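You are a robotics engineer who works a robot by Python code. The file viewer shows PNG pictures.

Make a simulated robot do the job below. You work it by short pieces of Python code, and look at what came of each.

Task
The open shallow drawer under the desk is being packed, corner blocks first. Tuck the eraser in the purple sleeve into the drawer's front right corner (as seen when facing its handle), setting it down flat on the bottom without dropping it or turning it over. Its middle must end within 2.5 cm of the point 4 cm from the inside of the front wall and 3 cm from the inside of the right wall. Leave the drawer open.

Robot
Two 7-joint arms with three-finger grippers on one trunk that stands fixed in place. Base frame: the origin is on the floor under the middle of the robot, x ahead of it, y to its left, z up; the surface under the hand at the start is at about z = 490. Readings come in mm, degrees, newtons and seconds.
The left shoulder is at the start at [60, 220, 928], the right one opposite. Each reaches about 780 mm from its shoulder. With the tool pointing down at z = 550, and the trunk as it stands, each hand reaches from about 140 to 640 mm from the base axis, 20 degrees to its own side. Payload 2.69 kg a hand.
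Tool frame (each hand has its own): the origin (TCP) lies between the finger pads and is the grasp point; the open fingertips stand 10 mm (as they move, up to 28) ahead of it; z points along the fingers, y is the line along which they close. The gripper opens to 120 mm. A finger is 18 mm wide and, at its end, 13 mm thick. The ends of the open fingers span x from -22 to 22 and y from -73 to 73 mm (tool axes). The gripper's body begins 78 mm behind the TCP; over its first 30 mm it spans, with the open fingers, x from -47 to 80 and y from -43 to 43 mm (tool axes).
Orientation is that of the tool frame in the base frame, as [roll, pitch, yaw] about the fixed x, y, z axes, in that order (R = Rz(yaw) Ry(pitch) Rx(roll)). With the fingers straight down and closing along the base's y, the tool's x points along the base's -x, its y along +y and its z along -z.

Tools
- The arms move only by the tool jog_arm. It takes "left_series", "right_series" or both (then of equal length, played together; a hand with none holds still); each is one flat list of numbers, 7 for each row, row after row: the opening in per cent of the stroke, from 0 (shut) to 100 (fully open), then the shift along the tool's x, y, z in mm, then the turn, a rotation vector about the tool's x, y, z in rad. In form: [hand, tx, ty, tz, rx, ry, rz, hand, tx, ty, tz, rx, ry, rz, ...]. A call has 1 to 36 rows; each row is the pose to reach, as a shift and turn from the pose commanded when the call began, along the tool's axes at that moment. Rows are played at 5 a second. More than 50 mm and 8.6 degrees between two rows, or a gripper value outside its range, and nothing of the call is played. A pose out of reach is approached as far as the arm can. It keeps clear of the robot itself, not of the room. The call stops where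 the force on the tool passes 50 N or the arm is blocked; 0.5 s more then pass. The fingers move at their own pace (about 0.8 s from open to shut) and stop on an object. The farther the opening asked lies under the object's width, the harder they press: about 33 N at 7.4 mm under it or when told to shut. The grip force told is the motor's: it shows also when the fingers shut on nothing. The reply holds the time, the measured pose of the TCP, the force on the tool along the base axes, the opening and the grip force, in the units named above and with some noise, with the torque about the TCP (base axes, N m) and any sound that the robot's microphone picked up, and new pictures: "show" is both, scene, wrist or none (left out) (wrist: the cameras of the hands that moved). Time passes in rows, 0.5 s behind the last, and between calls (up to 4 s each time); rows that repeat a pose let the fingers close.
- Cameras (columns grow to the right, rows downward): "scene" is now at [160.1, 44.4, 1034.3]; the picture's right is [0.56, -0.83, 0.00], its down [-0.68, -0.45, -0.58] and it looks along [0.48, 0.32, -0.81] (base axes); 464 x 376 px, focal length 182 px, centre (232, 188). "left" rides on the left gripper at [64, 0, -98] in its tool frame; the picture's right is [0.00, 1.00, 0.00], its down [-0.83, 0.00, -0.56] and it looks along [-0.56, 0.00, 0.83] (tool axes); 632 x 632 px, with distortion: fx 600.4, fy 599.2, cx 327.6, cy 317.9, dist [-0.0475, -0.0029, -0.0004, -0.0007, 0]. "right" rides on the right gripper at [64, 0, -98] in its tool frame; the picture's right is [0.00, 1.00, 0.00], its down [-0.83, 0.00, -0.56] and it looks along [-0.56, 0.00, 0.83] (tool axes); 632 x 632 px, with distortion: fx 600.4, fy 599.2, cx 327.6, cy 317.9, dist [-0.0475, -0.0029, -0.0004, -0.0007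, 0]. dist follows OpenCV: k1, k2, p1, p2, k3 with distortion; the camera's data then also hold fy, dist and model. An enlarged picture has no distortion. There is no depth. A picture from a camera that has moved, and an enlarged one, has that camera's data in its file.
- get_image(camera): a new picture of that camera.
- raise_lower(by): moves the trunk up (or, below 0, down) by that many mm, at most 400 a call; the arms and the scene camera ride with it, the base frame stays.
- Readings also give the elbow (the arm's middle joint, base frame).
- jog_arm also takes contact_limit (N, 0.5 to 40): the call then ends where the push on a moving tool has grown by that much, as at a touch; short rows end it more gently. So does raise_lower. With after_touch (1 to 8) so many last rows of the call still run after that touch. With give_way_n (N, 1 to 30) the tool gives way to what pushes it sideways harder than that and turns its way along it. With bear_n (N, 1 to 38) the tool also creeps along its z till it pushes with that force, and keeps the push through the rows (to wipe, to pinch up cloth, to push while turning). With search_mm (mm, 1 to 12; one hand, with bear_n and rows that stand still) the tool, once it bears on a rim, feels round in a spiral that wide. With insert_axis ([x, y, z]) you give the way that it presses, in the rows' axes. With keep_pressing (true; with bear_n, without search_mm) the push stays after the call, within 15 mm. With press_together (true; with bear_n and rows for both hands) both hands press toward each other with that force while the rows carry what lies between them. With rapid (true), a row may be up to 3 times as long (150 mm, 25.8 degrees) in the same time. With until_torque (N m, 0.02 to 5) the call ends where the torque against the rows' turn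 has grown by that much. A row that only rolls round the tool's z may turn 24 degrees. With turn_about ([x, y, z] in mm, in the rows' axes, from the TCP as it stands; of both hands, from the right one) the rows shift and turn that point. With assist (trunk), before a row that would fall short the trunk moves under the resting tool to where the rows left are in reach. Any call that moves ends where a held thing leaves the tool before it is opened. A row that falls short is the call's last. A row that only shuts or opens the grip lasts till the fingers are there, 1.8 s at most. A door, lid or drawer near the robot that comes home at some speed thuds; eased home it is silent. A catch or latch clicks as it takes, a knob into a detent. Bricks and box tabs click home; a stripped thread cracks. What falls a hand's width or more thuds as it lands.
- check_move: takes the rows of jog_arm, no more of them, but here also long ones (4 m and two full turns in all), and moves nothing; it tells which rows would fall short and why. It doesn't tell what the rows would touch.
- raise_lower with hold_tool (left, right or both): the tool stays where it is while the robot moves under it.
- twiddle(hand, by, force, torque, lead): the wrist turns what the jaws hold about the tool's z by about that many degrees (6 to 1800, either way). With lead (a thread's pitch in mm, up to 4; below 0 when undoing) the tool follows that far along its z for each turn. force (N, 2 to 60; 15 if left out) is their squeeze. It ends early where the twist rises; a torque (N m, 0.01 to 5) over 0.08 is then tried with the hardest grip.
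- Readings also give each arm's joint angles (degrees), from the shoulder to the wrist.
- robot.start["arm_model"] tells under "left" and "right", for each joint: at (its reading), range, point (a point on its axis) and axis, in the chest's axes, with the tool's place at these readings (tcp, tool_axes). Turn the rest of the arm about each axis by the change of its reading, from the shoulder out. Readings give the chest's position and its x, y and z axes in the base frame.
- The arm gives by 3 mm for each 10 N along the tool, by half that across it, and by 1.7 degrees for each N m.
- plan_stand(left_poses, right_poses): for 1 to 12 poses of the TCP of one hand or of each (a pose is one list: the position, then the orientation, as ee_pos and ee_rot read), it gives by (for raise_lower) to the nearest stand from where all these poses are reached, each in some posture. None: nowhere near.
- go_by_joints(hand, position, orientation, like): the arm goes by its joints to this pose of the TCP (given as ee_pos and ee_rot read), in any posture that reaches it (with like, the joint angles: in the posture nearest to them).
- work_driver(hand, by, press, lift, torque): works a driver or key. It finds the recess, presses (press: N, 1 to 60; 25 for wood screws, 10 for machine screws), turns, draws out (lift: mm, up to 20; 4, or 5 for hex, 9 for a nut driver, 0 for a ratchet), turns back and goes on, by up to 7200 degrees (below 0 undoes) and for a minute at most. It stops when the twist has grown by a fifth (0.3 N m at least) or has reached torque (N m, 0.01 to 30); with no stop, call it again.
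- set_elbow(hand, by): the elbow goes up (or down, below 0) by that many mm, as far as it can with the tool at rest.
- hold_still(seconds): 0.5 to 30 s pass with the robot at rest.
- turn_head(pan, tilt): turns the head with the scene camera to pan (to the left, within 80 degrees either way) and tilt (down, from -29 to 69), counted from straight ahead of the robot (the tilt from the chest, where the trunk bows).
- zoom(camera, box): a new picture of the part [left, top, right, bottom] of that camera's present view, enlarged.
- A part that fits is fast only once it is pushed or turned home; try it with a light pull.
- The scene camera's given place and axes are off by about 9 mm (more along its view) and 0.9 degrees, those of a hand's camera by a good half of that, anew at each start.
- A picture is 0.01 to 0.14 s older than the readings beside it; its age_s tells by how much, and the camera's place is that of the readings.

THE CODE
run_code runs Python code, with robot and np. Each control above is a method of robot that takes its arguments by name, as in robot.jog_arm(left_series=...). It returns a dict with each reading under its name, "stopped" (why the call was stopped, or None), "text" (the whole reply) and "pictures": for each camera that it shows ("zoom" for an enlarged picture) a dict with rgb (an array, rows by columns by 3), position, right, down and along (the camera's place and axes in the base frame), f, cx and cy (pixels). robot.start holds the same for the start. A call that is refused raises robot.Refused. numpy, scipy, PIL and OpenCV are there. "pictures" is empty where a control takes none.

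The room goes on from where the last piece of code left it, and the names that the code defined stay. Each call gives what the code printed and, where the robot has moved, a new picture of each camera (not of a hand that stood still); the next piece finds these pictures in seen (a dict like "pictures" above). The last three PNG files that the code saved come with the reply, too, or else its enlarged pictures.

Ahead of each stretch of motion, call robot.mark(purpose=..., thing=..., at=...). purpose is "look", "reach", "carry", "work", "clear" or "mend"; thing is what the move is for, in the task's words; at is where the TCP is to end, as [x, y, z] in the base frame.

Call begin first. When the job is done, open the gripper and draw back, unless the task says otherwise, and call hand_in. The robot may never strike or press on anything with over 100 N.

Request:
begin()

```text
The code runs in /workdir/runs/start0.
time: 0.0
left_ee_pos: [370.6, 421.7, 908.3]
left_ee_rot: [180.0, 0.1, 179.9]
left_ft_force: [1.1, -0.2, 0.4]
left_moment: [-0.01, -0.03, -0.04]
left_grip_width: 119.9
left_gripper_force: 0.1
left_joint angles: [169.6, -13.6, -69.9, 94.8, 43.1, -83.1, -69.4]
left_elbow: [256.9, 176.0, 1138.6]
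right_ee_pos: [344.4, 10.1, 1002.7]
right_ee_rot: [-180.0, 0.1, 180.0]
right_ft_force: [0.1, 0.3, -1.3]
right_moment: [-0.02, -0.02, 0.0]
right_grip_width: 120.1
right_gripper_force: 0.0
right_joint angles: [160.0, 7.6, 99.7, 78.8, 127.5, 109.4, -98.8]
right_elbow: [284.6, -234.0, 1115.4]
trunk travel left (down, up): [-300.0, 138.0]
chest position: [43.6, -0.1, 937.9]
chest axes: [[0.8607, 0.0, -0.5091], [0.0, 1.0, 0.0], [0.5091, 0.0, 0.8607]]
head pan, tilt: [33.7, 54.5]
at 0 s; pictures: scene, right, left
```

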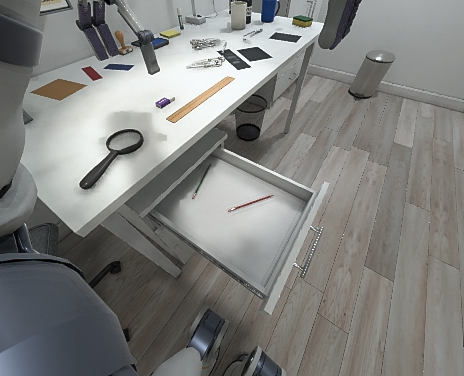

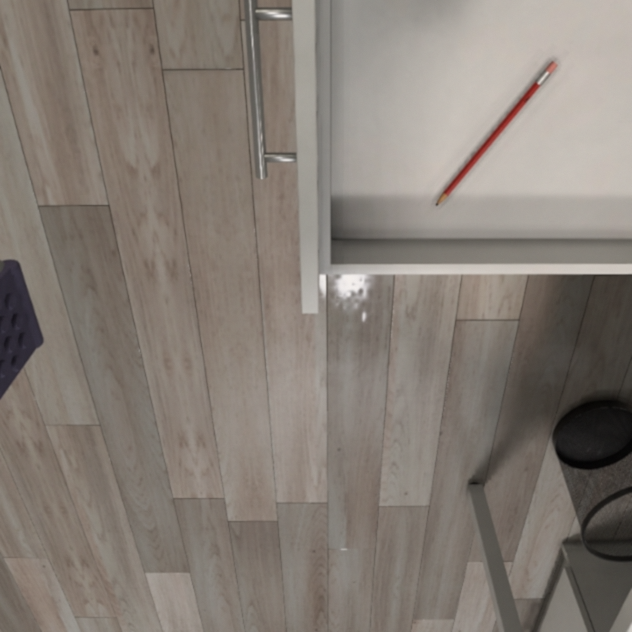

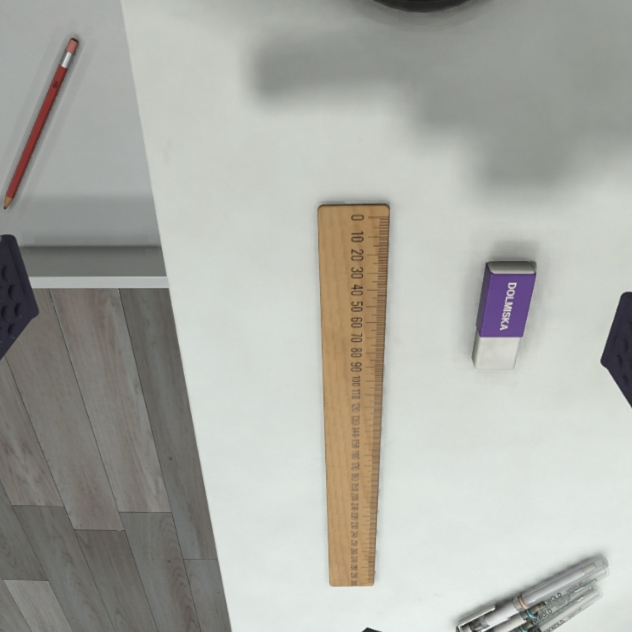

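```python
import numpy as np, cv2
from PIL import Image
S=robot.start
print(S.keys())
for k,p in S['pictures'].items():
    print(k,{a:(b if a!='rgb' else b.shape) for a,b in p.items()})
print(S['arm_model'])
z1=robot.zoom(camera='scene',box=[130,120,350,320])
z2=robot.zoom(camera='scene',box=[130,70,210,135])
z3=robot.zoom(camera='left',box=[440,235,580,395])
for z in (z1,z2,z3): print({a:(b if a!='rgb' else b.shape) for a,b in z['pictures']['zoom'].items()})
```

```text
dict_keys(['stopped', 'text', 'time', 'left_ee_pos', 'left_ee_rot', 'left_ft_force', 'left_moment', 'left_grip_width', 'left_gripper_force', 'left_joint angles', 'left_elbow', 'right_ee_pos', 'right_ee_rot', 'right_ft_force', 'right_moment', 'right_grip_width', 'right_gripper_force', 'right_joint angles', 'right_elbow', 'trunk travel left (down, up)', 'chest position', 'chest axes', 'head pan, tilt', 'pictures', 'arm_model'])
scene {'position': array([ 160.1,   44.4, 1034.3]), 'right': array([ 0.555 , -0.8318,  0.    ]), 'down': array([-0.6769, -0.4517, -0.5811]), 'along': array([ 0.4834,  0.3226, -0.8138]), 'f': 181.6, 'cx': 232.0, 'cy': 188.0, 'age_s': 0.109, 'rgb': (376, 464, 3)}
right {'position': array([ 280.3,    9.4, 1099.6]), 'right': array([-0.0039,  1.    ,  0.001 ]), 'down': array([0.8301, 0.0027, 0.5577]), 'along': array([ 0.5577,  0.0029, -0.8301]), 'f': 600.4, 'cx': 327.6, 'cy': 317.9, 'fy': 599.2, 'dist': array([-0.0475, -0.0029, -0.0004, -0.0007,  0.    ]), 'model': 'radial', 'age_s': 0.098, 'rgb': (632, 632, 3)}
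left {'position': array([ 306.8,  422.9, 1005.2]), 'right': array([ 0.0055,  1.    , -0.001 ]), 'down': array([ 0.8314, -0.004 ,  0.5557]), 'along': array([ 0.5557, -0.0038, -0.8314]), 'f': 600.4, 'cx': 327.6, 'cy': 317.9, 'fy': 599.2, 'dist': array([-0.0475, -0.0029, -0.0004, -0.0007,  0.    ]), 'model': 'radial', 'age_s': 0.104, 'rgb': (632, 632, 3)}
{'left': {'at': [169.6, -13.6, -69.88, 94.76, 43.07, -83.09, -69.4], 'range': [[-66.0, 170.0], [-23.0, 147.0], [-147.0, 147.0], [2.0, 144.0], [-164.0, 164.0], [-115.0, 115.0], [-172.0, 172.0]], 'point': [[20.0, 154.2, 0.0], [20.0, 220.2, 0.0], [35.3, 199.7, 83.5], [81.8, 177.6, 282.8], [118.8, 253.0, 316.6], [185.0, 422.8, 330.3], [213.1, 422.8, 283.0]], 'axis': [[0.0, -1.0, 0.0], [-0.9836, 0.0, 0.1806], [-0.1755, 0.2352, -0.956], [-0.9089, 0.3343, 0.2491], [-0.3623, -0.929, -0.0753], [0.8049, -0.3526, 0.4773], [-0.5101, -0.0002, 0.8601]], 'slides': [False, False, False, False, False, False, False], 'tcp': [297.5, 422.8, 140.8], 'tool_axes': [[-0.8601, 0.0009, -0.5101], [0.0006, 1.0, 0.0007], [0.5101, 0.0002, -0.8601]]}, 'right': {'at': [160.04, 7.63, 99.69, 78.75, 127.54, 109.38, -98.79], 'range': [[-66.0, 170.0], [-23.0, 147.0], [-147.0, 147.0], [2.0, 144.0], [-164.0, 164.0], [-115.0, 115.0], [-172.0, 172.0]], 'point': [[20.0, -154.2, 0.0], [20.0, -220.2, 0.0], [49.6, -231.8, 81.4], [115.3, -231.2, 276.4], [121.5, -160.1, 332.1], [113.2, 10.3, 397.7], [141.2, 10.3, 350.4]], 'axis': [[0.0, -1.0, 0.0], [0.9399, 0.0, -0.3414], [0.3384, -0.1328, 0.9316], [-0.9341, -0.1669, 0.3155], [-0.0453, 0.9323, 0.3588], [-0.8499, 0.1528, -0.5043], [0.5103, -0.0001, -0.86]], 'slides': [False, False, False, False, False, False, False], 'tcp': [225.6, 10.3, 208.2], 'tool_axes': [[-0.86, 0.0, -0.5103], [0.0001, 1.0, -0.0001], [0.5103, -0.0001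, -0.86]]}}
{'position': array([ 160.1,   44.4, 1034.3]), 'right': array([ 0.555 , -0.8318,  0.    ]), 'down': array([-0.6769, -0.4517, -0.5811]), 'along': array([ 0.4834,  0.3226, -0.8138]), 'f': 341.4, 'cx': 217.0, 'cy': 127.8, 'age_s': 0.109, 'rgb': (376, 464, 3)}
{'position': array([ 160.1,   44.4, 1034.3]), 'right': array([ 0.555 , -0.8318,  0.    ]), 'down': array([-0.6769, -0.4517, -0.5811]), 'along': array([ 0.4834,  0.3226, -0.8138]), 'f': 1050.4, 'cx': 590.6, 'cy': 682.6, 'age_s': 0.109, 'rgb': (376, 464, 3)}
{'position': array([ 306.8,  422.9, 1005.2]), 'right': array([ 0.0055,  1.    , -0.001 ]), 'down': array([ 0.8314, -0.004 ,  0.5557]), 'along': array([ 0.5557, -0.0038, -0.8314]), 'f': 2343.0, 'cx': -401.6, 'cy': 327.2, 'age_s': 0.104, 'rgb': (632, 632, 3)}
at 0 s; pictures: 002_zoom.png, 003_zoom.png, 004_zoom.png
```

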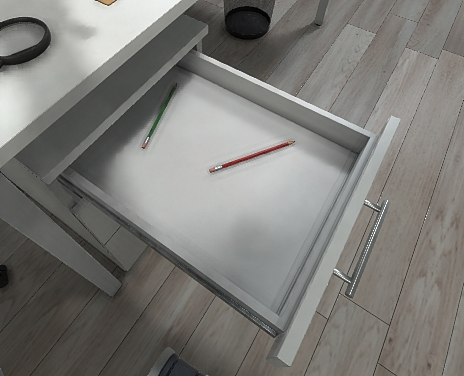

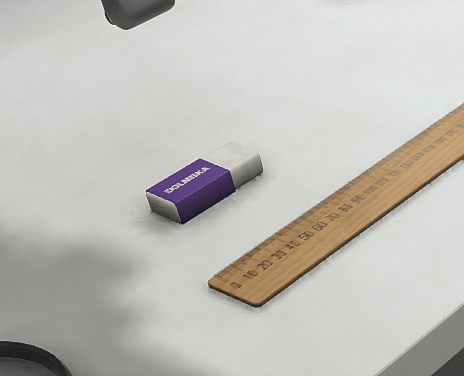

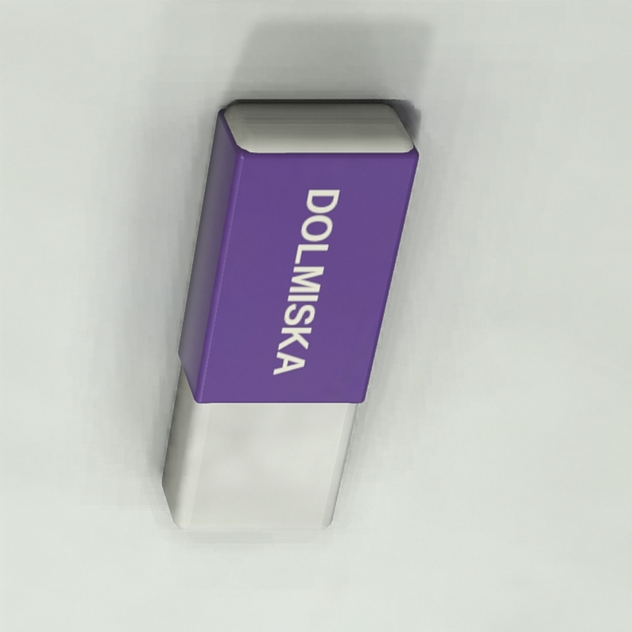

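```python
ZE_s=z2['pictures']['zoom']; ZE_l=z3['pictures']['zoom']; ZD=z1['pictures']['zoom']
ZC_r=robot.zoom(camera='right',box=[270,170,450,350])['pictures']['zoom']
ZC_s=robot.zoom(camera='scene',box=[265,165,345,230])['pictures']['zoom']
ZC_l=robot.zoom(camera='left',box=[0,20,300,320])['pictures']['zoom']
for z in (ZC_r,ZC_s,ZC_l): print({a:(b if a!='rgb' else b.shape) for a,b in z.items()})
```

```text
{'position': array([ 280.3,    9.4, 1099.6]), 'right': array([-0.0039,  1.    ,  0.001 ]), 'down': array([0.8301, 0.0027, 0.5577]), 'along': array([ 0.5577,  0.0029, -0.8301]), 'f': 2094.7, 'cx': 202.0, 'cy': 519.5, 'age_s': 0.098, 'rgb': (632, 632, 3)}
{'position': array([ 160.1,   44.4, 1034.3]), 'right': array([ 0.555 , -0.8318,  0.    ]), 'down': array([-0.6769, -0.4517, -0.5811]), 'along': array([ 0.4834,  0.3226, -0.8138]), 'f': 1050.4, 'cx': -190.3, 'cy': 133.0, 'age_s': 0.109, 'rgb': (376, 464, 3)}
{'position': array([ 306.8,  422.9, 1005.2]), 'right': array([ 0.0055,  1.    , -0.001 ]), 'down': array([ 0.8314, -0.004 ,  0.5557]), 'along': array([ 0.5557, -0.0038, -0.8314]), 'f': 1228.3, 'cx': 688.3, 'cy': 627.4, 'age_s': 0.104, 'rgb': (632, 632, 3)}
at 0 s; pictures: 005_zoom.png, 006_zoom.png, 007_zoom.png
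```

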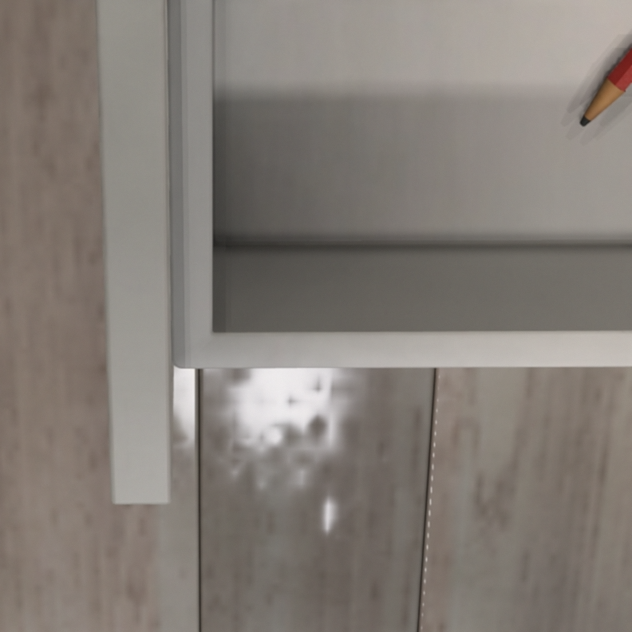

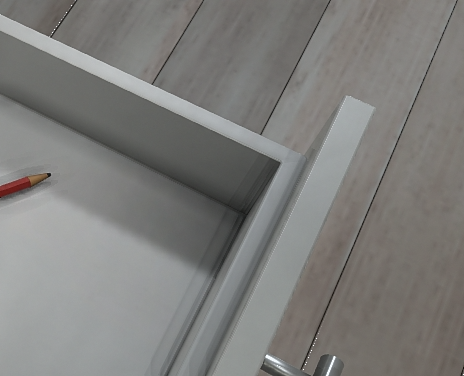

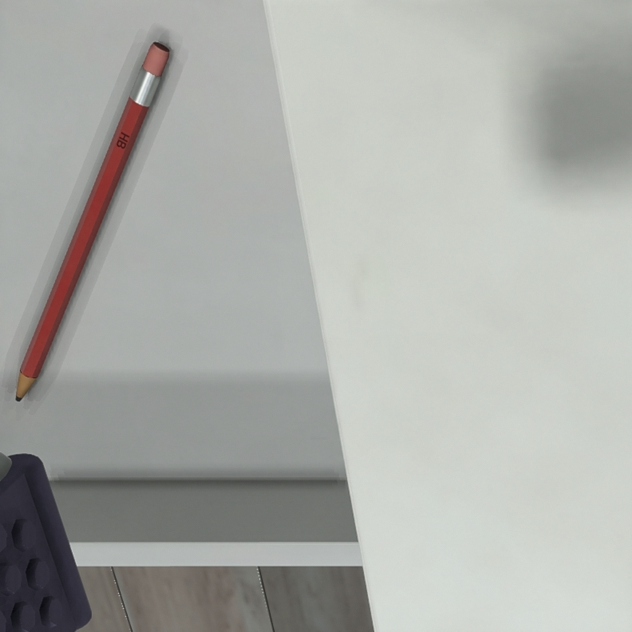

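```python
def ray(p,u,v):
    if 'dist' in p and p['dist'] is not None:
        K=np.array([[p['f'],0,p['cx']],[0,p.get('fy',p['f']),p['cy']],[0,0,1]])
        x,y=cv2.undistortPoints(np.array([[[u,v]]],float),K,np.array(p['dist']))[0,0]
    else:
        x,y=(u-p['cx'])/p['f'],(v-p['cy'])/p['f']
    d=x*p['right']+y*p['down']+p['along']
    return np.array(p['position'],float),d/np.linalg.norm(d)
def tri(*rs):
    A=np.zeros((3,3));b=np.zeros(3)
    for o,d in rs:
        M=np.eye(3)-np.outer(d,d);A+=M;b+=M@o
    X=np.linalg.solve(A,b)
    return X.round(1),[round(float(np.linalg.norm(np.cross(X-o,d))),1) for o,d in rs]
def onz(r,z):
    o,d=r; return (o+d*(z-o[2])/d[2]).round(1)
def proj(p,X):
    v=np.array(X)-p['position']; x,y,z=v@p['right'],v@p['down'],v@p['along']
    x/=z;y/=z
    if 'dist' in p:
        r2=x*x+y*y;k=1+p['dist'][0]*r2+p['dist'][1]*r2*r2;x*=k;y*=k
    return np.array([p['cx']+p['f']*x,p['cy']+p.get('fy',p['f'])*y])
P=S['pictures']
rr,rs,rl=ray(ZC_r,582,125),ray(ZC_s,51,174),ray(ZC_l,17,401)
print('pencil tip',tri(rr,rs,rl),tri(rr,rl),tri(rr,rs),tri(rs,rl))
print('pencil end',tri(ray(P['right'],555,62),ray(ZC_l,162,44)),tri(ray(P['right'],555,62),ray(ZC_l,162,44),ray(ZD,209,170)))
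print('top inner corner',tri(ray(ZC_r,213,332),ray(ZC_s,281,162)))
print('bottom inner corner',tri(ray(ZC_r,214,244),ray(ZC_s,245,214)))
print('front panel top corners',tri(ray(ZC_r,169,503),ray(ZC_s,346,96)),tri(ray(ZC_r,114,503),ray(ZC_s,375,108)))
print('eraser')
for a,b in [((242,153),(178,205)),((418,152),(146,189)),((200,402),(230,171)),((365,402),(200,158)),((180,527),(261,153)),((328,527),(232,142))]:
    print(tri(ray(ZE_l,*a),ray(ZE_s,*b)))
print('ruler',tri(ray(P['left'],318,207),ray(ZE_s,257,304)),tri(ray(P['left'],389,205),ray(ZE_s,208,284)))
```

```text
pencil tip (array([531.1, 122.4, 500.1]), [7.1, 5.7, 7.6]) (array([528.6, 126. , 503.7]), [6.5, 6.5]) (array([535.7, 122.2, 499.8]), [5.2, 5.2]) (array([530.8, 119.1, 494.8]), [5.4, 5.4])
pencil end (array([384.4, 224.9, 502.8]), [4.9, 4.9]) (array([387.2, 221.8, 501.7]), [3.9, 7.9, 7.5])
top inner corner (array([585.5,  10.6, 541.5]), [3.9, 3.9])
bottom inner corner (array([583.7,  11.5, 486. ]), [3.7, 3.7])
front panel top corners (array([636. ,  -3.1, 558.7]), [4.4, 4.4]) (array([636. , -19.8, 559. ]), [4.0, 4.0])
eraser
(array([464. , 505.2, 737.2]), [4.7, 4.7])
(array([463.2, 527.5, 739. ]), [5.0, 5.0])
(array([502.9, 505.5, 737.7]), [3.7, 3.7])
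(array([503.5, 528.8, 737.4]), [3.9, 3.9])
(array([526.5, 506.1, 736.6]), [3.7, 3.7])
(array([526.5, 527.9, 736.4]), [3.6, 3.6])
ruler (array([428. , 415.8, 734.3]), [4.7, 4.7]) (array([428.6, 450.4, 731.6]), [5.1, 5.1])
at 0 s; pictures: none, as the robot has not moved
```

```python
ZG=robot.zoom(camera='scene',box=[60,0,200,113])['pictures']['zoom']
ZF1=robot.zoom(camera='left',box=[0,210,160,370])['pictures']['zoom']
ZF2=robot.zoom(camera='left',box=[482,270,632,420])['pictures']['zoom']
for uv in [(121,0),(170,290),(232,630)]: print('desk edge',onz(ray(P['left'],*uv),727))
print(robot.plan_stand(left_poses=[[495,516,760,180,0,180],[547,55,520,180,0,180],[547,55,650,180,0,180]])['text'])
```

```text
desk edge [332.4 336.3 727. ]
desk edge [474.1 336.3 727. ]
desk edge [821.7 336.3 727. ]
by: -100.0
at 0 s; pictures: scene, 008_zoom.png, 009_zoom.png, 010_zoom.png
```

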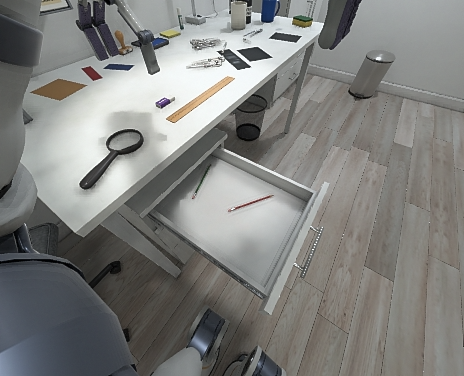

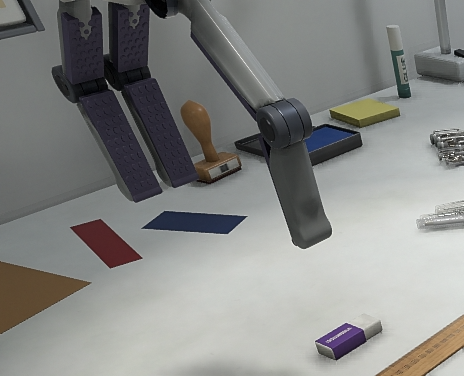

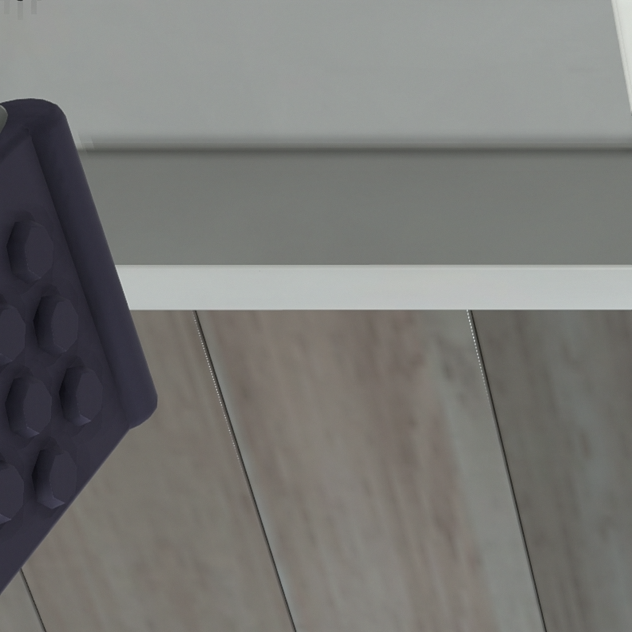

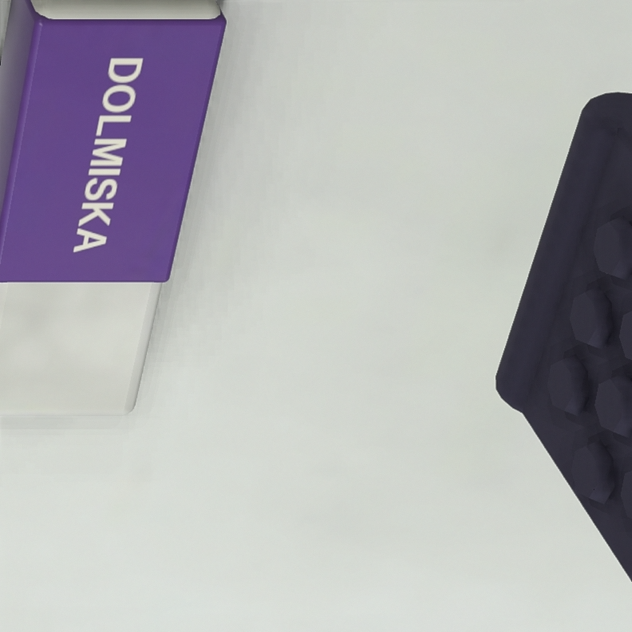

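```python
from scipy.spatial.transform import Rotation as Rot
def R_of(e): return Rot.from_euler('xyz',e,degrees=True)
def rows_for(p0,R0,wps):
    out=[]
    for g,p,R in wps:
        t=R0.inv().apply(np.array(p,float)-p0); r=(R0.inv()*R).as_rotvec()
        out+= [float(g),*map(float,t),*map(float,r)]
    return out
p0=np.array(S['left_ee_pos']);R0=R_of(S['left_ee_rot']);RD=R_of([180,0,180])
w=[(40,[495,516,800],RD),(40,[495,516,757],RD),(20,[495,516,810],RD),(20,[520,300,810],RD),(20,[545,100,680],RD),(20,[547,55,600],RD),(20,[547,55,560],RD),(20,[547,55,515],RD)]
r=robot.check_move(left_series=rows_for(p0,R0,w)); print(r['text'])
for ps in ([[495,516,757,180,0,180]],[[547,55,515,180,0,180]],[[547,55,560,180,0,180]],[[547,55,515,180,-10,180]]):
    print(ps,robot.plan_stand(left_poses=ps)['text'])
```

```text
every row is in reach
[[495, 516, 757, 180, 0, 180]] by: 0.0
[[547, 55, 515, 180, 0, 180]] by: -300.0
[[547, 55, 560, 180, 0, 180]] by: -200.0
[[547, 55, 515, 180, -10, 180]] by: -300.0
at 0 s; pictures: scene
```

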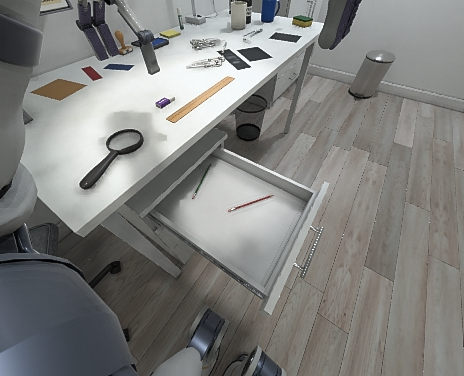

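```python
w=[(40,[495,516,800],RD),(40,[495,516,750],RD),(20,[495,516,810],RD),(20,[520,300,810],RD),(20,[545,100,680],RD),(20,[552,50,600],RD),(20,[552,50,560],RD),(20,[552,50,502],RD)]
print(robot.check_move(left_series=rows_for(p0,R0,w))['text'])
cmd={'p':p0.copy(),'R':R0,'g':100.0}
def ease(n): 
    t=np.arange(1,n+1)/n; return (1-np.cos(np.pi*t))/2
def play(wps,**kw):
    r=robot.jog_arm(left_series=rows_for(cmd['p'],cmd['R'],wps),**kw)
    if r['stopped'] is None:
        cmd['g'],cmd['p'],cmd['R']=wps[-1][0],np.array(wps[-1][1],float),wps[-1][2]
    else:
        cmd['p']=np.array(r['left_ee_pos']);cmd['R']=R_of(r['left_ee_rot'])
    print(r['text']); return r
def line(p,g,n,R=RD):
    dR=(cmd['R'].inv()*R).as_rotvec()
    return [(cmd['g']+(g-cmd['g'])*s,cmd['p']+(np.array(p,float)-cmd['p'])*s,cmd['R']*Rot.from_rotvec(dR*s)) for s in ease(n)]
robot.mark(purpose='reach',thing='eraser in the purple sleeve',at=[495,516,800])
r1=play(line([495,516,800],38,8),show='both')
P1=r1['pictures']
```

```text
every row is in reach
time: 2.1
left_ee_pos: [494.4, 516.4, 800.4]
left_ee_rot: [-179.9, -0.4, 179.9]
left_ft_force: [0.3, 0.7, 1.0]
left_moment: [0.0, -0.01, -0.02]
left_grip_width: 45.5
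left_gripper_force: 0.1
left_joint angles: [142.5, 12.6, -68.2, 48.1, 56.2, -86.2, -55.4]
left_elbow: [321.2, 308.1, 1025.0]
right_ee_pos: [344.5, 10.2, 1002.7]
right_ee_rot: [-180.0, 0.1, 180.0]
right_ft_force: [0.3, -0.5, -0.5]
right_moment: [0.0, -0.02, -0.01]
right_grip_width: 120.1
right_gripper_force: 0.1
right_joint angles: [160.0, 7.7, 99.7, 78.9, 127.5, 109.3, -98.8]
right_elbow: [284.6, -234.0, 1115.4]
left joints allow a turn about the tool's z of: [120.0, -230.0]
trunk travel left (down, up): [-300.0, 138.0]
chest position: [43.5, 0.0, 938.3]
chest axes: [[0.861, 0.0, -0.5087], [0.0, 1.0, -0.0001], [0.5087, 0.0001, 0.861]]
head pan, tilt: [33.7, 54.5]
at 2 s; pictures: scene, left
```

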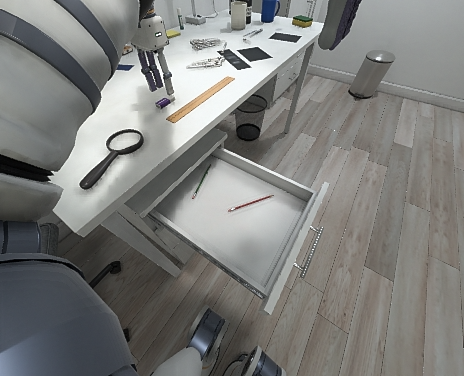

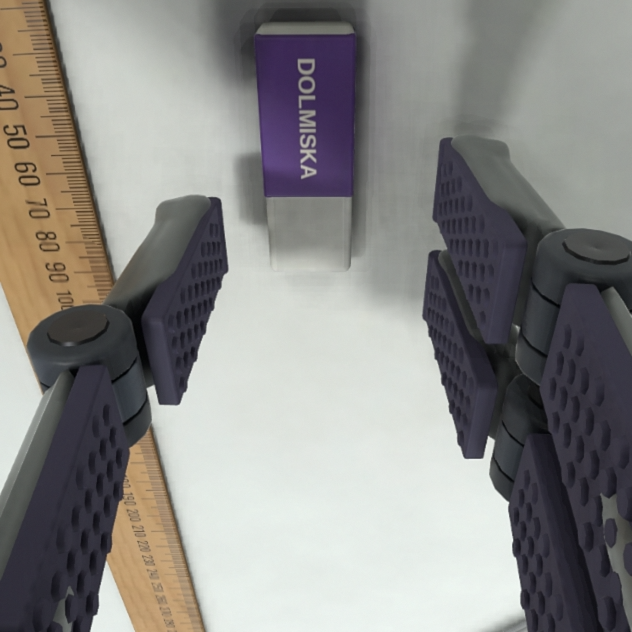

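```python
Z1e=robot.zoom(camera='left',box=[170,10,450,290])['pictures']['zoom']
Z1s=robot.zoom(camera='scene',box=[120,45,210,118])['pictures']['zoom']
Z1f=robot.zoom(camera='left',box=[150,100,510,460])['pictures']['zoom']
for z in (Z1e,Z1s,Z1f,P1['left']): print({a:(b if a!='rgb' else b.shape) for a,b in z.items()})
```

```text
{'position': array([431.2, 518.2, 897.5]), 'right': array([ 0.0073,  1.    , -0.0018]), 'down': array([ 0.8339, -0.005 ,  0.552 ]), 'along': array([ 0.552 , -0.0055, -0.8339]), 'f': 1329.0, 'cx': 355.2, 'cy': 693.7, 'age_s': 0.114, 'rgb': (632, 632, 3)}
{'position': array([ 160. ,   44.5, 1034.7]), 'right': array([ 5.551e-01, -8.318e-01,  1.000e-04]), 'down': array([-0.677 , -0.4518, -0.5811]), 'along': array([ 0.4834,  0.3225, -0.8139]), 'f': 935.3, 'cx': 577.1, 'cy': 736.5, 'age_s': 0.119, 'rgb': (376, 464, 3)}
{'position': array([431.2, 518.2, 897.5]), 'right': array([ 0.0073,  1.    , -0.0018]), 'down': array([ 0.8339, -0.005 ,  0.552 ]), 'along': array([ 0.552 , -0.0055, -0.8339]), 'f': 1041.7, 'cx': 311.4, 'cy': 382.8, 'age_s': 0.114, 'rgb': (632, 632, 3)}
{'position': array([431.2, 518.2, 897.5]), 'right': array([ 0.0073,  1.    , -0.0018]), 'down': array([ 0.8339, -0.005 ,  0.552 ]), 'along': array([ 0.552 , -0.0055, -0.8339]), 'f': 600.4, 'cx': 327.6, 'cy': 317.9, 'fy': 599.2, 'dist': array([-0.0475, -0.0029, -0.0004, -0.0007,  0.    ]), 'model': 'radial', 'age_s': 0.114, 'rgb': (632, 632, 3)}
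at 2 s; pictures: 022_zoom.png, 023_zoom.png, 024_zoom.png
```

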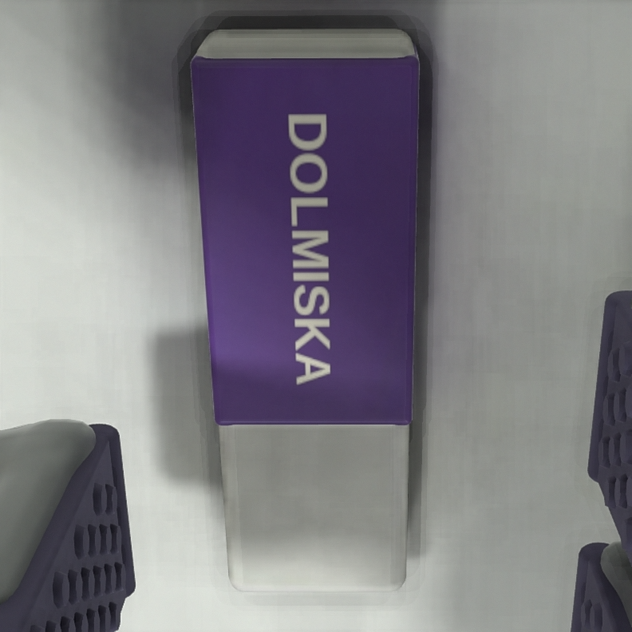

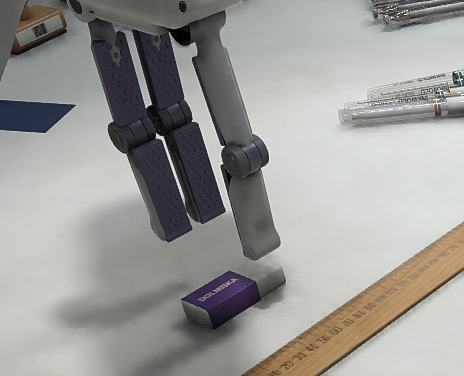

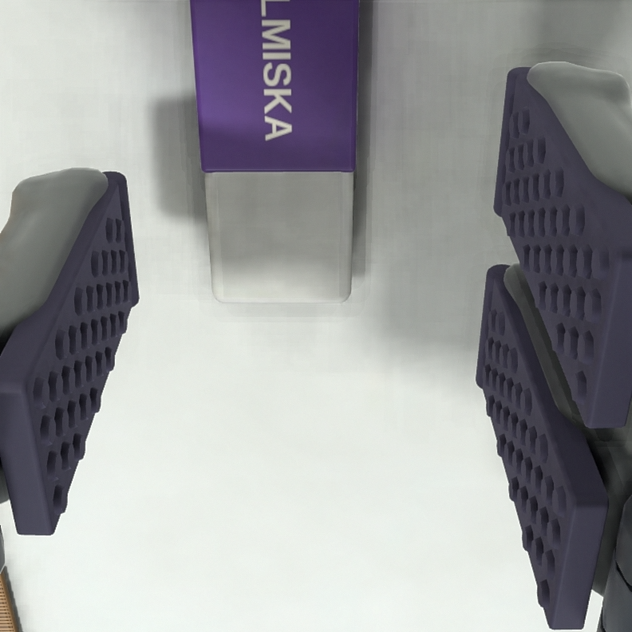

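```python
from scipy.optimize import least_squares
def pose(r,h='left'): return np.array(r[h+'_ee_pos']),R_of(r[h+'_ee_rot'])
def adj(p,c):
    B=np.array([p['right'],p['down'],p['along']]).T
    B2=B@Rot.from_rotvec(np.radians(c[3:6])).as_matrix()
    q=dict(p);q['position']=p['position']+B@c[:3];q['right'],q['down'],q['along']=B2.T
    return q
T0=pose(S);T1=pose(r1)
def tool(T,x): return T[0]+T[1].apply(x)
# free points: name -> list of (cam, pic, uv)
obs={
'eA':[('l',ZE_l,(242,153)),('l',Z1e,(193,59)),('s',ZE_s,(178,205))],
'eB':[('l',ZE_l,(418,152)),('l',Z1e,(418,57)),('s',ZE_s,(146,189))],
'eC':[('l',ZE_l,(199,402)),('l',Z1e,(216,424)),('s',ZE_s,(230,171))],
'eD':[('l',ZE_l,(365,402)),('l',Z1e,(411,424)),('s',ZE_s,(200,158))],
'eE':[('l',ZE_l,(254,528)),('l',Z1e,(317,591))],
'tD':[('l',ZE_l,(339,189)),('l',Z1e,(327,114))],
'tA':[('l',ZE_l,(274,376)),('l',Z1e,(297,385))],
'ebot':[('l',ZE_l,(312,99)),('l',Z1e,(308,29))],
'ptip':[('r',ZC_r,(582,125)),('s',ZC_s,(51,174)),('l',ZC_l,(17,401))],
'pend':[('r',P['right'],(555,62)),('l',ZC_l,(162,44)),('s',ZD,(209,170))],
'ctop':[('r',ZC_r,(213,332)),('s',ZC_s,(281,162))],
'cbot':[('r',ZC_r,(214,244)),('s',ZC_s,(245,214))],
'pa':[('r',ZC_r,(169,503)),('s',ZC_s,(346,96))],
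'pb':[('r',ZC_r,(114,503)),('s',ZC_s,(375,108))],
}
def fing(tz,hw):
    return [('l',Z1f,(124,175),tool(T1,[hw,-22.75,tz])),('l',Z1f,(138,303),tool(T1,[-hw,-22.75,tz])),
    ('l',Z1f,(508,70),tool(T1,[13+hw,22.75,tz])),('l',Z1f,(494,212),tool(T1,[13-hw,22.75,tz])),
    ('l',Z1f,(487,268),tool(T1,[-13+hw,22.75,tz])),('l',Z1f,(476,385),tool(T1,[-13-hw,22.75,tz])),
    ('l',ZF1,(62,105),tool(T0,[hw,-60,10])),('l',ZF1,(157,405),tool(T0,[-hw,-60,10])),
    ('l',ZF2,(585,100),tool(T0,[-13+hw,60,10])),('l',ZF2,(496,385),tool(T0,[-13-hw,60,10])),
    ('s',Z1s,(179,237),tool(T1,[13,22.75,tz])),('s',Z1s,(213,218),tool(T1,[-13,22.75,tz]))]
names=list(obs)
X0=np.array([tri(*[ray(p,*uv) for c,p,uv in obs[n]])[0] for n in names])
def res(v):
    C={'l':v[:6],'r':v[6:12],'s':v[12:18]};tz,hw=v[18:20];X=v[20:].reshape(-1,3);o=[]
    for n,x in zip(names,X):
        for c,p,uv in obs[n]:
            o+=list((proj(adj(p,C[c]),x)-uv)/p['f']/(0.002 if c=='s' else 0.0015))
    for c,p,uv,x in fing(tz,hw):
        o+=list((proj(adj(p,C[c]),x)-uv)/p['f']/0.005)
    for c,s in (('l',1),('r',1),('s',1.8)):
        o+=list(C[c][:3]/(3*s))+list(C[c][3:]/(0.35*s))
    o.append((hw-8.5)/0.5)
    return np.array(o)
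f=least_squares(res,np.r_[np.zeros(18),26,8.5,X0.ravel()])
v=f.x;sd=np.sqrt(np.diag(np.linalg.inv(f.jac.T@f.jac)))
print(v[:20].round(2),sd[:20].round(2),2*f.cost,len(f.fun)-len(v))
for n,x,s in zip(names,v[20:].reshape(-1,3),sd[20:].reshape(-1,3)): print(n,x.round(1),s.round(1))
print(f.fun.round(1))
CL,CR,CS=v[:6],v[6:12],v[12:18]
```

```text
[-1.39  0.54  5.49 -0.74  0.2  -0.13 -0.58 -1.    2.19  0.17 -0.24  0.23
 -3.21  0.15 -5.48  0.15 -0.35 -0.04 26.64  8.88] [0.41 0.44 0.54 0.16 0.14 0.17 2.64 2.52 2.59 0.24 0.26 0.26 4.09 4.14
 3.42 0.38 0.35 0.23 0.79 0.21] 24.427380661938997 49
eA [456.5 500.8 750.3] [0.4 0.3 1.2]
eB [456.3 522.8 750.8] [0.4 0.3 1.4]
eC [494.3 500.7 751. ] [0.6 0.3 1.4]
eD [494.4 522.9 751. ] [0.7 0.3 1.6]
eE [516.6 511.8 750.1] [1.1 0.3 2. ]
tD [461.6 513.8 750.5] [0.5 0.3 1.5]
tA [489.6 510.  751.3] [0.7 0.3 1.7]
ebot [455.3 511.8 739.4] [0.4 0.3 1.5]
ptip [535.7 124.2 495.9] [2.5 2.4 4.1]
pend [390.4 224.2 497.1] [1.7 1.9 4. ]
ctop [585.6  11.5 538.3] [5.9 3.1 8.9]
cbot [584.4  12.4 481.1] [ 6.1  3.2 10.2]
pa [634.7  -2.3 557.6] [7.2 3.1 9.2]
pb [634.1 -18.9 558.6] [7.3 3.2 9.4]
[-0.3 -0.1  0.1  0.1 -0.6 -0.1  0.8  0.3 -0.3  0.  -0.1  0.9 -0.2  0.1
  0.1 -0.1  0.2 -0.3  0.1  0.2 -0.  -0.1  0.2  0.1 -0.1  0.3  0.1 -0.1
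  0.2 -0.2 -0.1  0.1  0.2 -0.3 -0.1  0.1 -0.6  0.5  0.3 -0.2 -0.5 -1.2
 -0.1 -0.8  0.1  0.5  0.2  0.9 -0.1 -0.3 -0.4  0.7  0.   0.   0.   0.
  0.3  0.1  0.3  0.3 -0.2 -0.1 -0.2 -0.2  0.1  0.   0.   0.  -0.1  0.2
 -0.1 -0.2 -0.2 -0.1 -0.4 -0.2 -0.2  0.3 -0.4 -0.5  0.3  0.1  0.6 -0.
  0.3  0.  -0.1 -0.2  0.4 -1.   0.4 -0.8 -0.5  0.2  1.8 -2.1  0.6 -0.4
 -0.2 -0.3  0.7  0.5 -0.7  0.7 -0.6  0.  -1.   0.2 -0.6 -0.1  0.8]
at 2 s; pictures: none, as the robot has not moved
```

```python
im=Image.fromarray(P['left']['rgb']).crop((305,190,405,430)).resize((400,960),Image.LANCZOS);im.save('ruler0.png')
im=Image.fromarray(P1['left']['rgb']).crop((0,0,130,320)).resize((390,960),Image.LANCZOS);im.save('ruler1.png')
```

```text
at 2 s; pictures: ruler0.png, ruler1.png
```

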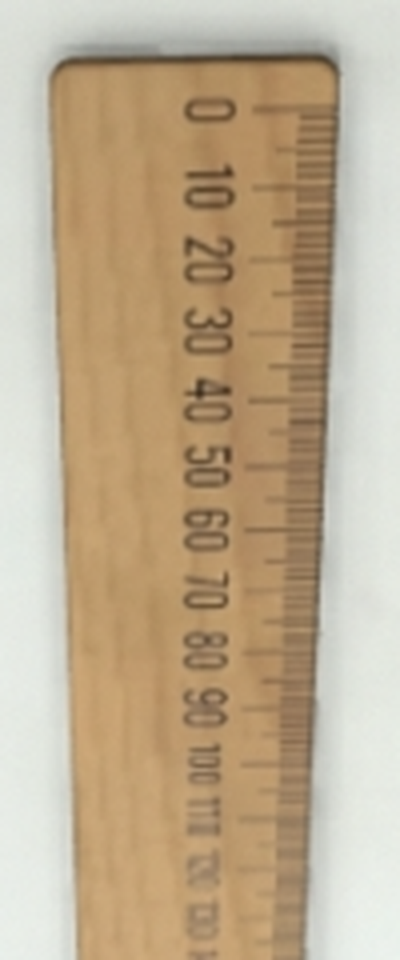

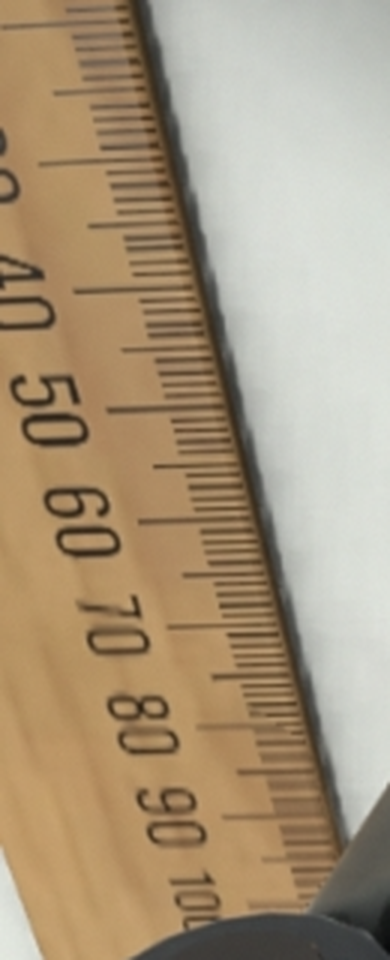

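```python
A0=adj(P['left'],CL);A1=adj(P1['left'],CL)
m0={0:(253,109),30:(249,334),40:(248,401),50:(246,467),60:(245,530),80:(243,652),90:(242,709),100:(241,765)}
m1={30:(38,165),40:(74,292),50:(107,410),60:(138,522),80:(196,727),90:(222,818)}
f0=lambda uv:(305+(uv[0]+.5)/4-.5,190+(uv[1]+.5)/4-.5); f1=lambda uv:((uv[0]+.5)/3-.5,(uv[1]+.5)/3-.5)
for k in m1: print(k,tri(ray(A0,*f0(m0[k])),ray(A1,*f1(m1[k]))))
for z in (730,735,740,743,746):
    print(z,np.linalg.norm(onz(ray(A0,*f0(m0[0])),z)-onz(ray(A0,*f0(m0[100])),z)).round(1),np.linalg.norm(onz(ray(A1,*f1(m1[30])),z)-onz(ray(A1,*f1(m1[90])),z)).round(1))
for uv in [(121,0),(170,290),(232,630)]: print('desk edge',onz(ray(A0,*uv),739))
```

```text
30 (array([461.4, 441.1, 741.5]), [0.1, 0.1])
40 (array([471.4, 441.3, 741.3]), [0.1, 0.1])
50 (array([481.4, 441.4, 741.3]), [0.1, 0.1])
60 (array([491.4, 441.6, 741.3]), [0.1, 0.1])
80 (array([511.6, 442. , 741.6]), [0.0, 0.0])
90 (array([521.4, 442.2, 741.8]), [0.1, 0.1])
730 105.6 64.8
735 103.6 62.9
740 101.7 60.8
743 100.6 59.7
746 99.3 58.5
desk edge [338.1 340.4 739. ]
desk edge [472.7 340.4 739. ]
desk edge [810.6 340.3 739. ]
at 2 s; pictures: none, as the robot has not moved
```

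```python
robot.mark(purpose='reach',thing='eraser in the purple sleeve',at=[486.5,511.6,770.5])
r2=play(line([486.8,511.5,770.3],32,5),contact_limit=6,show='wrist')
if r2['stopped'] is None:
    r3=play([(22,cmd['p'],RD),(13.5,cmd['p'],RD)],show='both')
    Z3s=robot.zoom(camera='scene',box=[125,60,205,125])['pictures']['zoom']
```

```text
time: 3.9
left_ee_pos: [487.7, 511.8, 770.1]
left_ee_rot: [-179.9, 0.0, 179.8]
left_ft_force: [0.2, 0.6, 0.5]
left_moment: [0.03, 0.01, 0.01]
left_grip_width: 38.5
left_gripper_force: 0.0
left_joint angles: [140.8, 9.6, -68.1, 55.9, 59.2, -81.8, -59.5]
left_elbow: [331.5, 295.4, 1015.3]
right_ee_pos: [344.5, 10.1, 1002.7]
right_ee_rot: [-180.0, 0.1, 180.0]
right_ft_force: [-0.2, 0.9, 0.2]
right_moment: [-0.03, 0.01, -0.01]
right_grip_width: 120.1
right_gripper_force: 0.0
right_joint angles: [160.1, 7.6, 99.7, 78.7, 127.6, 109.4, -98.8]
right_elbow: [284.6, -234.0, 1115.4]
left joints allow a turn about the tool's z of: [120.0, -230.0]
trunk travel left (down, up): [-300.0, 138.0]
chest position: [43.7, -0.1, 937.5]
chest axes: [[0.8604, 0.0, -0.5096], [0.0, 1.0, 0.0], [0.5096, 0.0, 0.8604]]
head pan, tilt: [33.7, 54.5]
time: 5.5
left_ee_pos: [487.7, 511.8, 770.0]
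left_ee_rot: [-179.9, 0.0, 179.8]
left_ft_force: [-0.2, 0.2, -0.5]
left_mean force: [0.11, 0.13, 0.01]
left_moment: [0.01, -0.01, -0.03]
left_grip_width: 22.2
left_gripper_force: 19.5
left_joint angles: [140.7, 9.7, -68.1, 55.8, 59.2, -81.8, -59.5]
left_elbow: [331.5, 295.4, 1015.3]
right_ee_pos: [344.4, 10.1, 1002.7]
right_ee_rot: [-180.0, 0.1, 180.0]
right_ft_force: [-0.4, 0.0, -0.5]
right_mean force: [-0.13, -0.06, -0.06]
right_moment: [0.04, 0.0, 0.02]
right_grip_width: 120.1
right_gripper_force: 0.0
right_joint angles: [160.1, 7.6, 99.7, 78.7, 127.6, 109.4, -98.8]
right_elbow: [284.6, -234.0, 1115.4]
left joints allow a turn about the tool's z of: [120.0, -230.0]
trunk travel left (down, up): [-300.0, 138.0]
chest position: [43.6, -0.1, 937.5]
chest axes: [[0.8604, 0.0, -0.5096], [0.0, 1.0, 0.0], [0.5096, 0.0, 0.8604]]
head pan, tilt: [33.7, 54.5]
at 6 s; pictures: scene, left, 027_zoom.png
```

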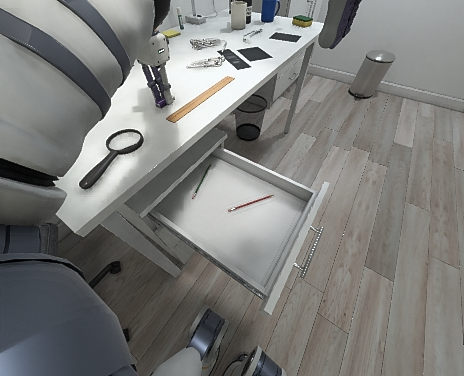

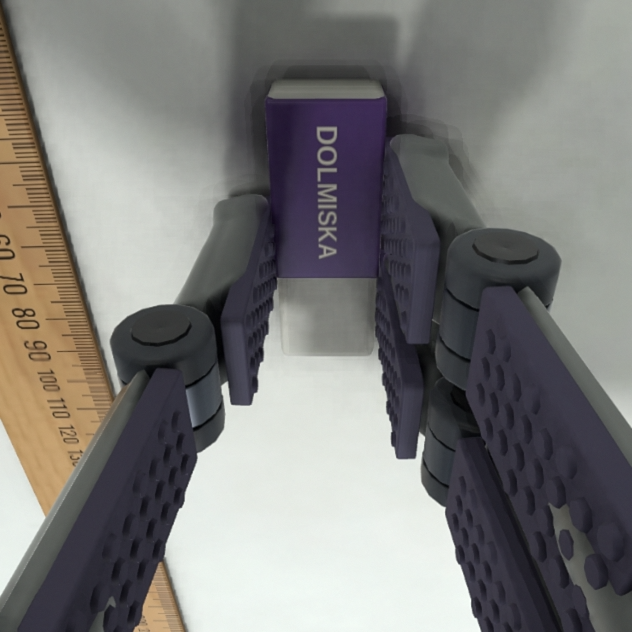

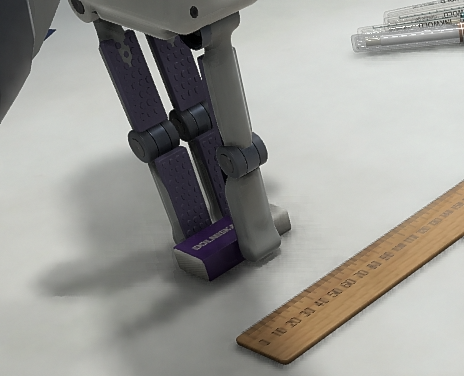

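```python
from scipy.interpolate import CubicSpline, PchipInterpolator
def path(pts,n,g,ramp=0.25):
    pts=np.array([cmd['p']]+list(pts),float)
    d=np.r_[0,np.cumsum(np.linalg.norm(np.diff(pts,axis=0),axis=1))]
    cs=PchipInterpolator(d,pts);u=np.linspace(0,d[-1],1000);q=cs(u)
    L=np.r_[0,np.cumsum(np.linalg.norm(np.diff(q,axis=0),axis=1))]
    t=np.linspace(0,1,1000);vel=np.sin(np.pi/2*np.clip(np.minimum(t,1-t)/ramp,0,1));s=np.cumsum(vel);s/=s[-1]
    ss=np.interp(np.arange(1,n+1)/n,t,s)
    return [(g,cs(np.interp(x*L[-1],L,u)),RD) for x in ss]
w=path([[487,511,792],[491,480,816],[510,350,818],[528,220,770],[541,105,675],[544,66,625],[544,62,600]],20,13.5)
pp=np.array([cmd['p']]+[x[1] for x in w]);print(pp.round(0),np.linalg.norm(np.diff(pp,axis=0),axis=1).max())
c=robot.check_move(left_series=rows_for(cmd['p'],cmd['R'],w));print(c['text'])
if 'every row is in reach' in c['text']:
    robot.mark(purpose='carry',thing='eraser in the purple sleeve',at=[544,62,600])
    r4=play(w,show='both');P4=r4['pictures']
    Z4s=robot.zoom(camera='scene',box=[245,130,355,230])['pictures']['zoom']
    R4=robot.get_image(camera='right')['pictures']['right']
```

```text
[[487. 512. 770.]
 [487. 511. 776.]
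 [487. 511. 792.]
 [489. 496. 810.]
 [493. 466. 817.]
 [498. 432. 817.]
 [503. 397. 818.]
 [508. 362. 818.]
 [513. 327. 816.]
 [518. 294. 806.]
 [522. 262. 792.]
 [527. 231. 776.]
 [530. 200. 759.]
 [534. 172. 738.]
 [537. 146. 715.]
 [540. 120. 691.]
 [542.  96. 666.]
 [543.  75. 643.]
 [544.  65. 621.]
 [544.  62. 605.]
 [544.  62. 600.]] 35.18749487402267
every row is in reach
time: 12.1
left_ee_pos: [544.2, 63.1, 598.4]
left_ee_rot: [-179.9, 0.0, 179.8]
left_ft_force: [-0.6, -0.6, -0.5]
left_moment: [0.04, -0.02, 0.01]
left_grip_width: 22.2
left_gripper_force: 19.5
left_joint angles: [128.7, -0.2, 40.9, 56.3, -50.4, -57.0, 40.4]
left_elbow: [352.2, 202.7, 951.1]
right_ee_pos: [344.5, 10.1, 1002.7]
right_ee_rot: [-180.0, 0.1, 180.0]
right_ft_force: [-0.8, -1.1, 0.3]
right_moment: [0.01, 0.02, 0.0]
right_grip_width: 120.1
right_gripper_force: 0.0
right_joint angles: [159.8, 7.7, 99.6, 79.1, 127.5, 109.1, -98.7]
right_elbow: [282.1, -229.9, 1119.2]
left joints allow a turn about the tool's z of: [220.0, -150.0]
trunk travel left (down, up): [-300.0, 138.0]
chest position: [42.5, -0.4, 939.1]
chest axes: [[0.8618, -0.0001, -0.5073], [0.0, 1.0, 0.0], [0.5073, 0.0, 0.8618]]
head pan, tilt: [33.7, 54.5]
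at 12 s; pictures: scene, left, 031_zoom.png
```

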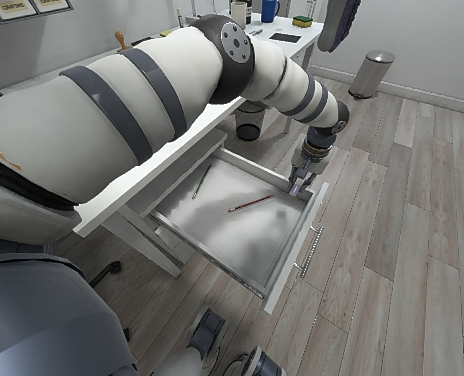

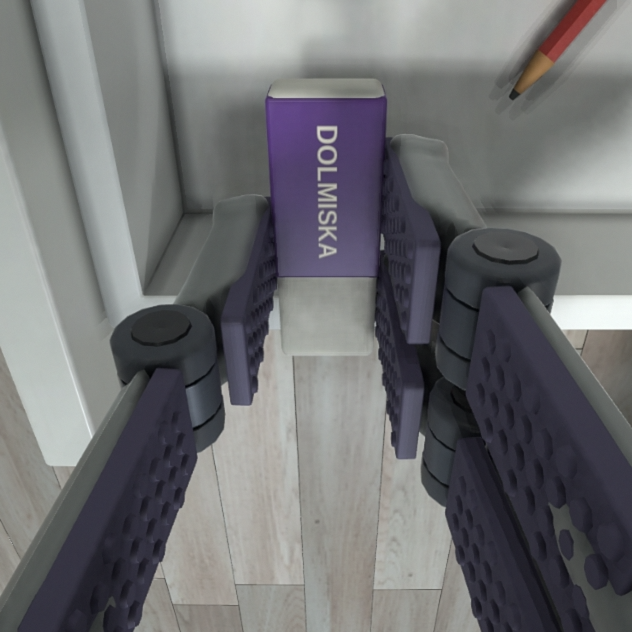

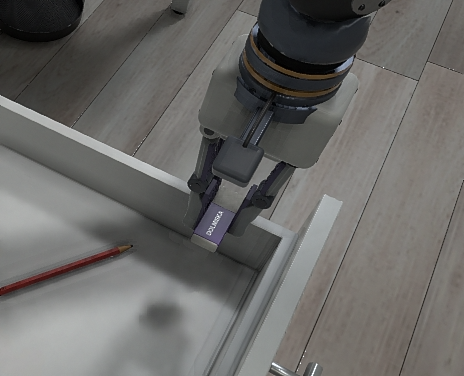

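```python
Z4c=robot.zoom(camera='left',box=[100,180,240,320])['pictures']['zoom']
Z4p=robot.zoom(camera='left',box=[490,60,632,345])['pictures']['zoom']
L4=P4['left']
obs['ptip'].append(('l',L4,(511,98)))
obs['ctop'].append(('l',L4,(143,294)))
obs['cbot'].append(('l',L4,(184,213)))
obs['pb'].append(('l',L4,(48,465)))
def fit():
    global names,f,v,CL,CR,CS
    names=list(obs)
    X0=np.array([tri(*[ray(p,*uv) for c,p,uv in obs[n]])[0] for n in names])
    f=least_squares(res,np.r_[np.zeros(18),26,8.5,X0.ravel()])
    v=f.x;sd=np.sqrt(np.diag(np.linalg.inv(f.jac.T@f.jac)))
    print(v[:20].round(2),2*f.cost,len(f.fun)-len(v))
    for n,x,s in zip(names,v[20:].reshape(-1,3),sd[20:].reshape(-1,3)): print(n,x.round(1),s.round(1))
    CL,CR,CS=v[:6],v[6:12],v[12:18]
fit()
A4=adj(L4,CL);A0=adj(P['left'],CL);Al=adj(ZC_l,CL)
for z in (482,486,490,494):
    print(z,onz(ray(A4,184,213),z),onz(ray(A4,600,212),z),onz(ray(A4,157,10),z),onz(ray(Al,200,480),z))
for z in (535,540,545,550):
    print(z,onz(ray(A4,143,294),z),onz(ray(A4,600,295),z),onz(ray(A4,600,329),z),onz(ray(Al,200,542),z),onz(ray(Al,200,566),z))
```

```text
[-1.18  0.9   5.43 -0.58  0.11 -0.07 -0.89 -2.88  3.64  0.32 -0.37  0.52
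 -4.42 -0.29 -7.75 -0.03 -0.18  0.   26.73  8.88] 32.200651828883935 57
eA [456.5 500.7 749.6] [0.4 0.3 1.1]
eB [456.4 522.9 750. ] [0.4 0.3 1.3]
eC [494.5 500.7 750.2] [0.6 0.3 1.3]
eD [494.7 522.9 750. ] [0.7 0.3 1.4]
eE [517.2 511.7 748.9] [1.1 0.3 1.8]
tD [461.6 513.8 749.6] [0.5 0.3 1.4]
tA [489.9 510.  750.2] [0.7 0.3 1.6]
ebot [455.3 511.8 738.5] [0.4 0.3 1.4]
ptip [533.9 123.1 495. ] [0.7 0.8 1.7]
pend [389.1 223.3 496. ] [0.9 1.1 2.2]
ctop [575.2  10.  548.7] [1.9 1.1 3. ]
cbot [575.3  10.6 492.4] [1.8 1.  3.9]
pa [623.5  -3.6 568.1] [5.1 1.2 6.5]
pb [618.1 -19.5 575.3] [1.9 1.1 1.8]
482 [580.2   7.9 482. ] [580.1 168.8 482. ] [508.8   8.6 482. ] [580.  189.8 482. ]
486 [578.3   8.9 486. ] [578.2 166.8 486. ] [508.3   9.7 486. ] [577.9 191.5 486. ]
490 [576.5  10.  490. ] [576.4 164.8 490. ] [507.9  10.7 490. ] [575.8 193.3 490. ]
494 [574.7  11.  494. ] [574.6 162.9 494. ] [507.4  11.8 494. ] [573.8 195.1 494. ]
535 [583.8   5.  535. ] [584.7 149.9 535. ] [598.  153.2 535. ] [582.9 206.5 535. ] [595.2 203.7 535. ]
540 [580.6   6.8 540. ] [581.5 147.2 540. ] [594.4 150.5 540. ] [580.  208.8 540. ] [592.2 206.  540. ]
545 [577.5   8.7 545. ] [578.3 144.5 545. ] [590.8 147.7 545. ] [577.1 211.1 545. ] [589.1 208.4 545. ]
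550 [574.4  10.5 550. ] [575.2 141.8 550. ] [587.2 144.9 550. ] [574.1 213.4 550. ] [586.1 210.7 550. ]
at 12 s; pictures: 034_zoom.png, 035_zoom.png
```

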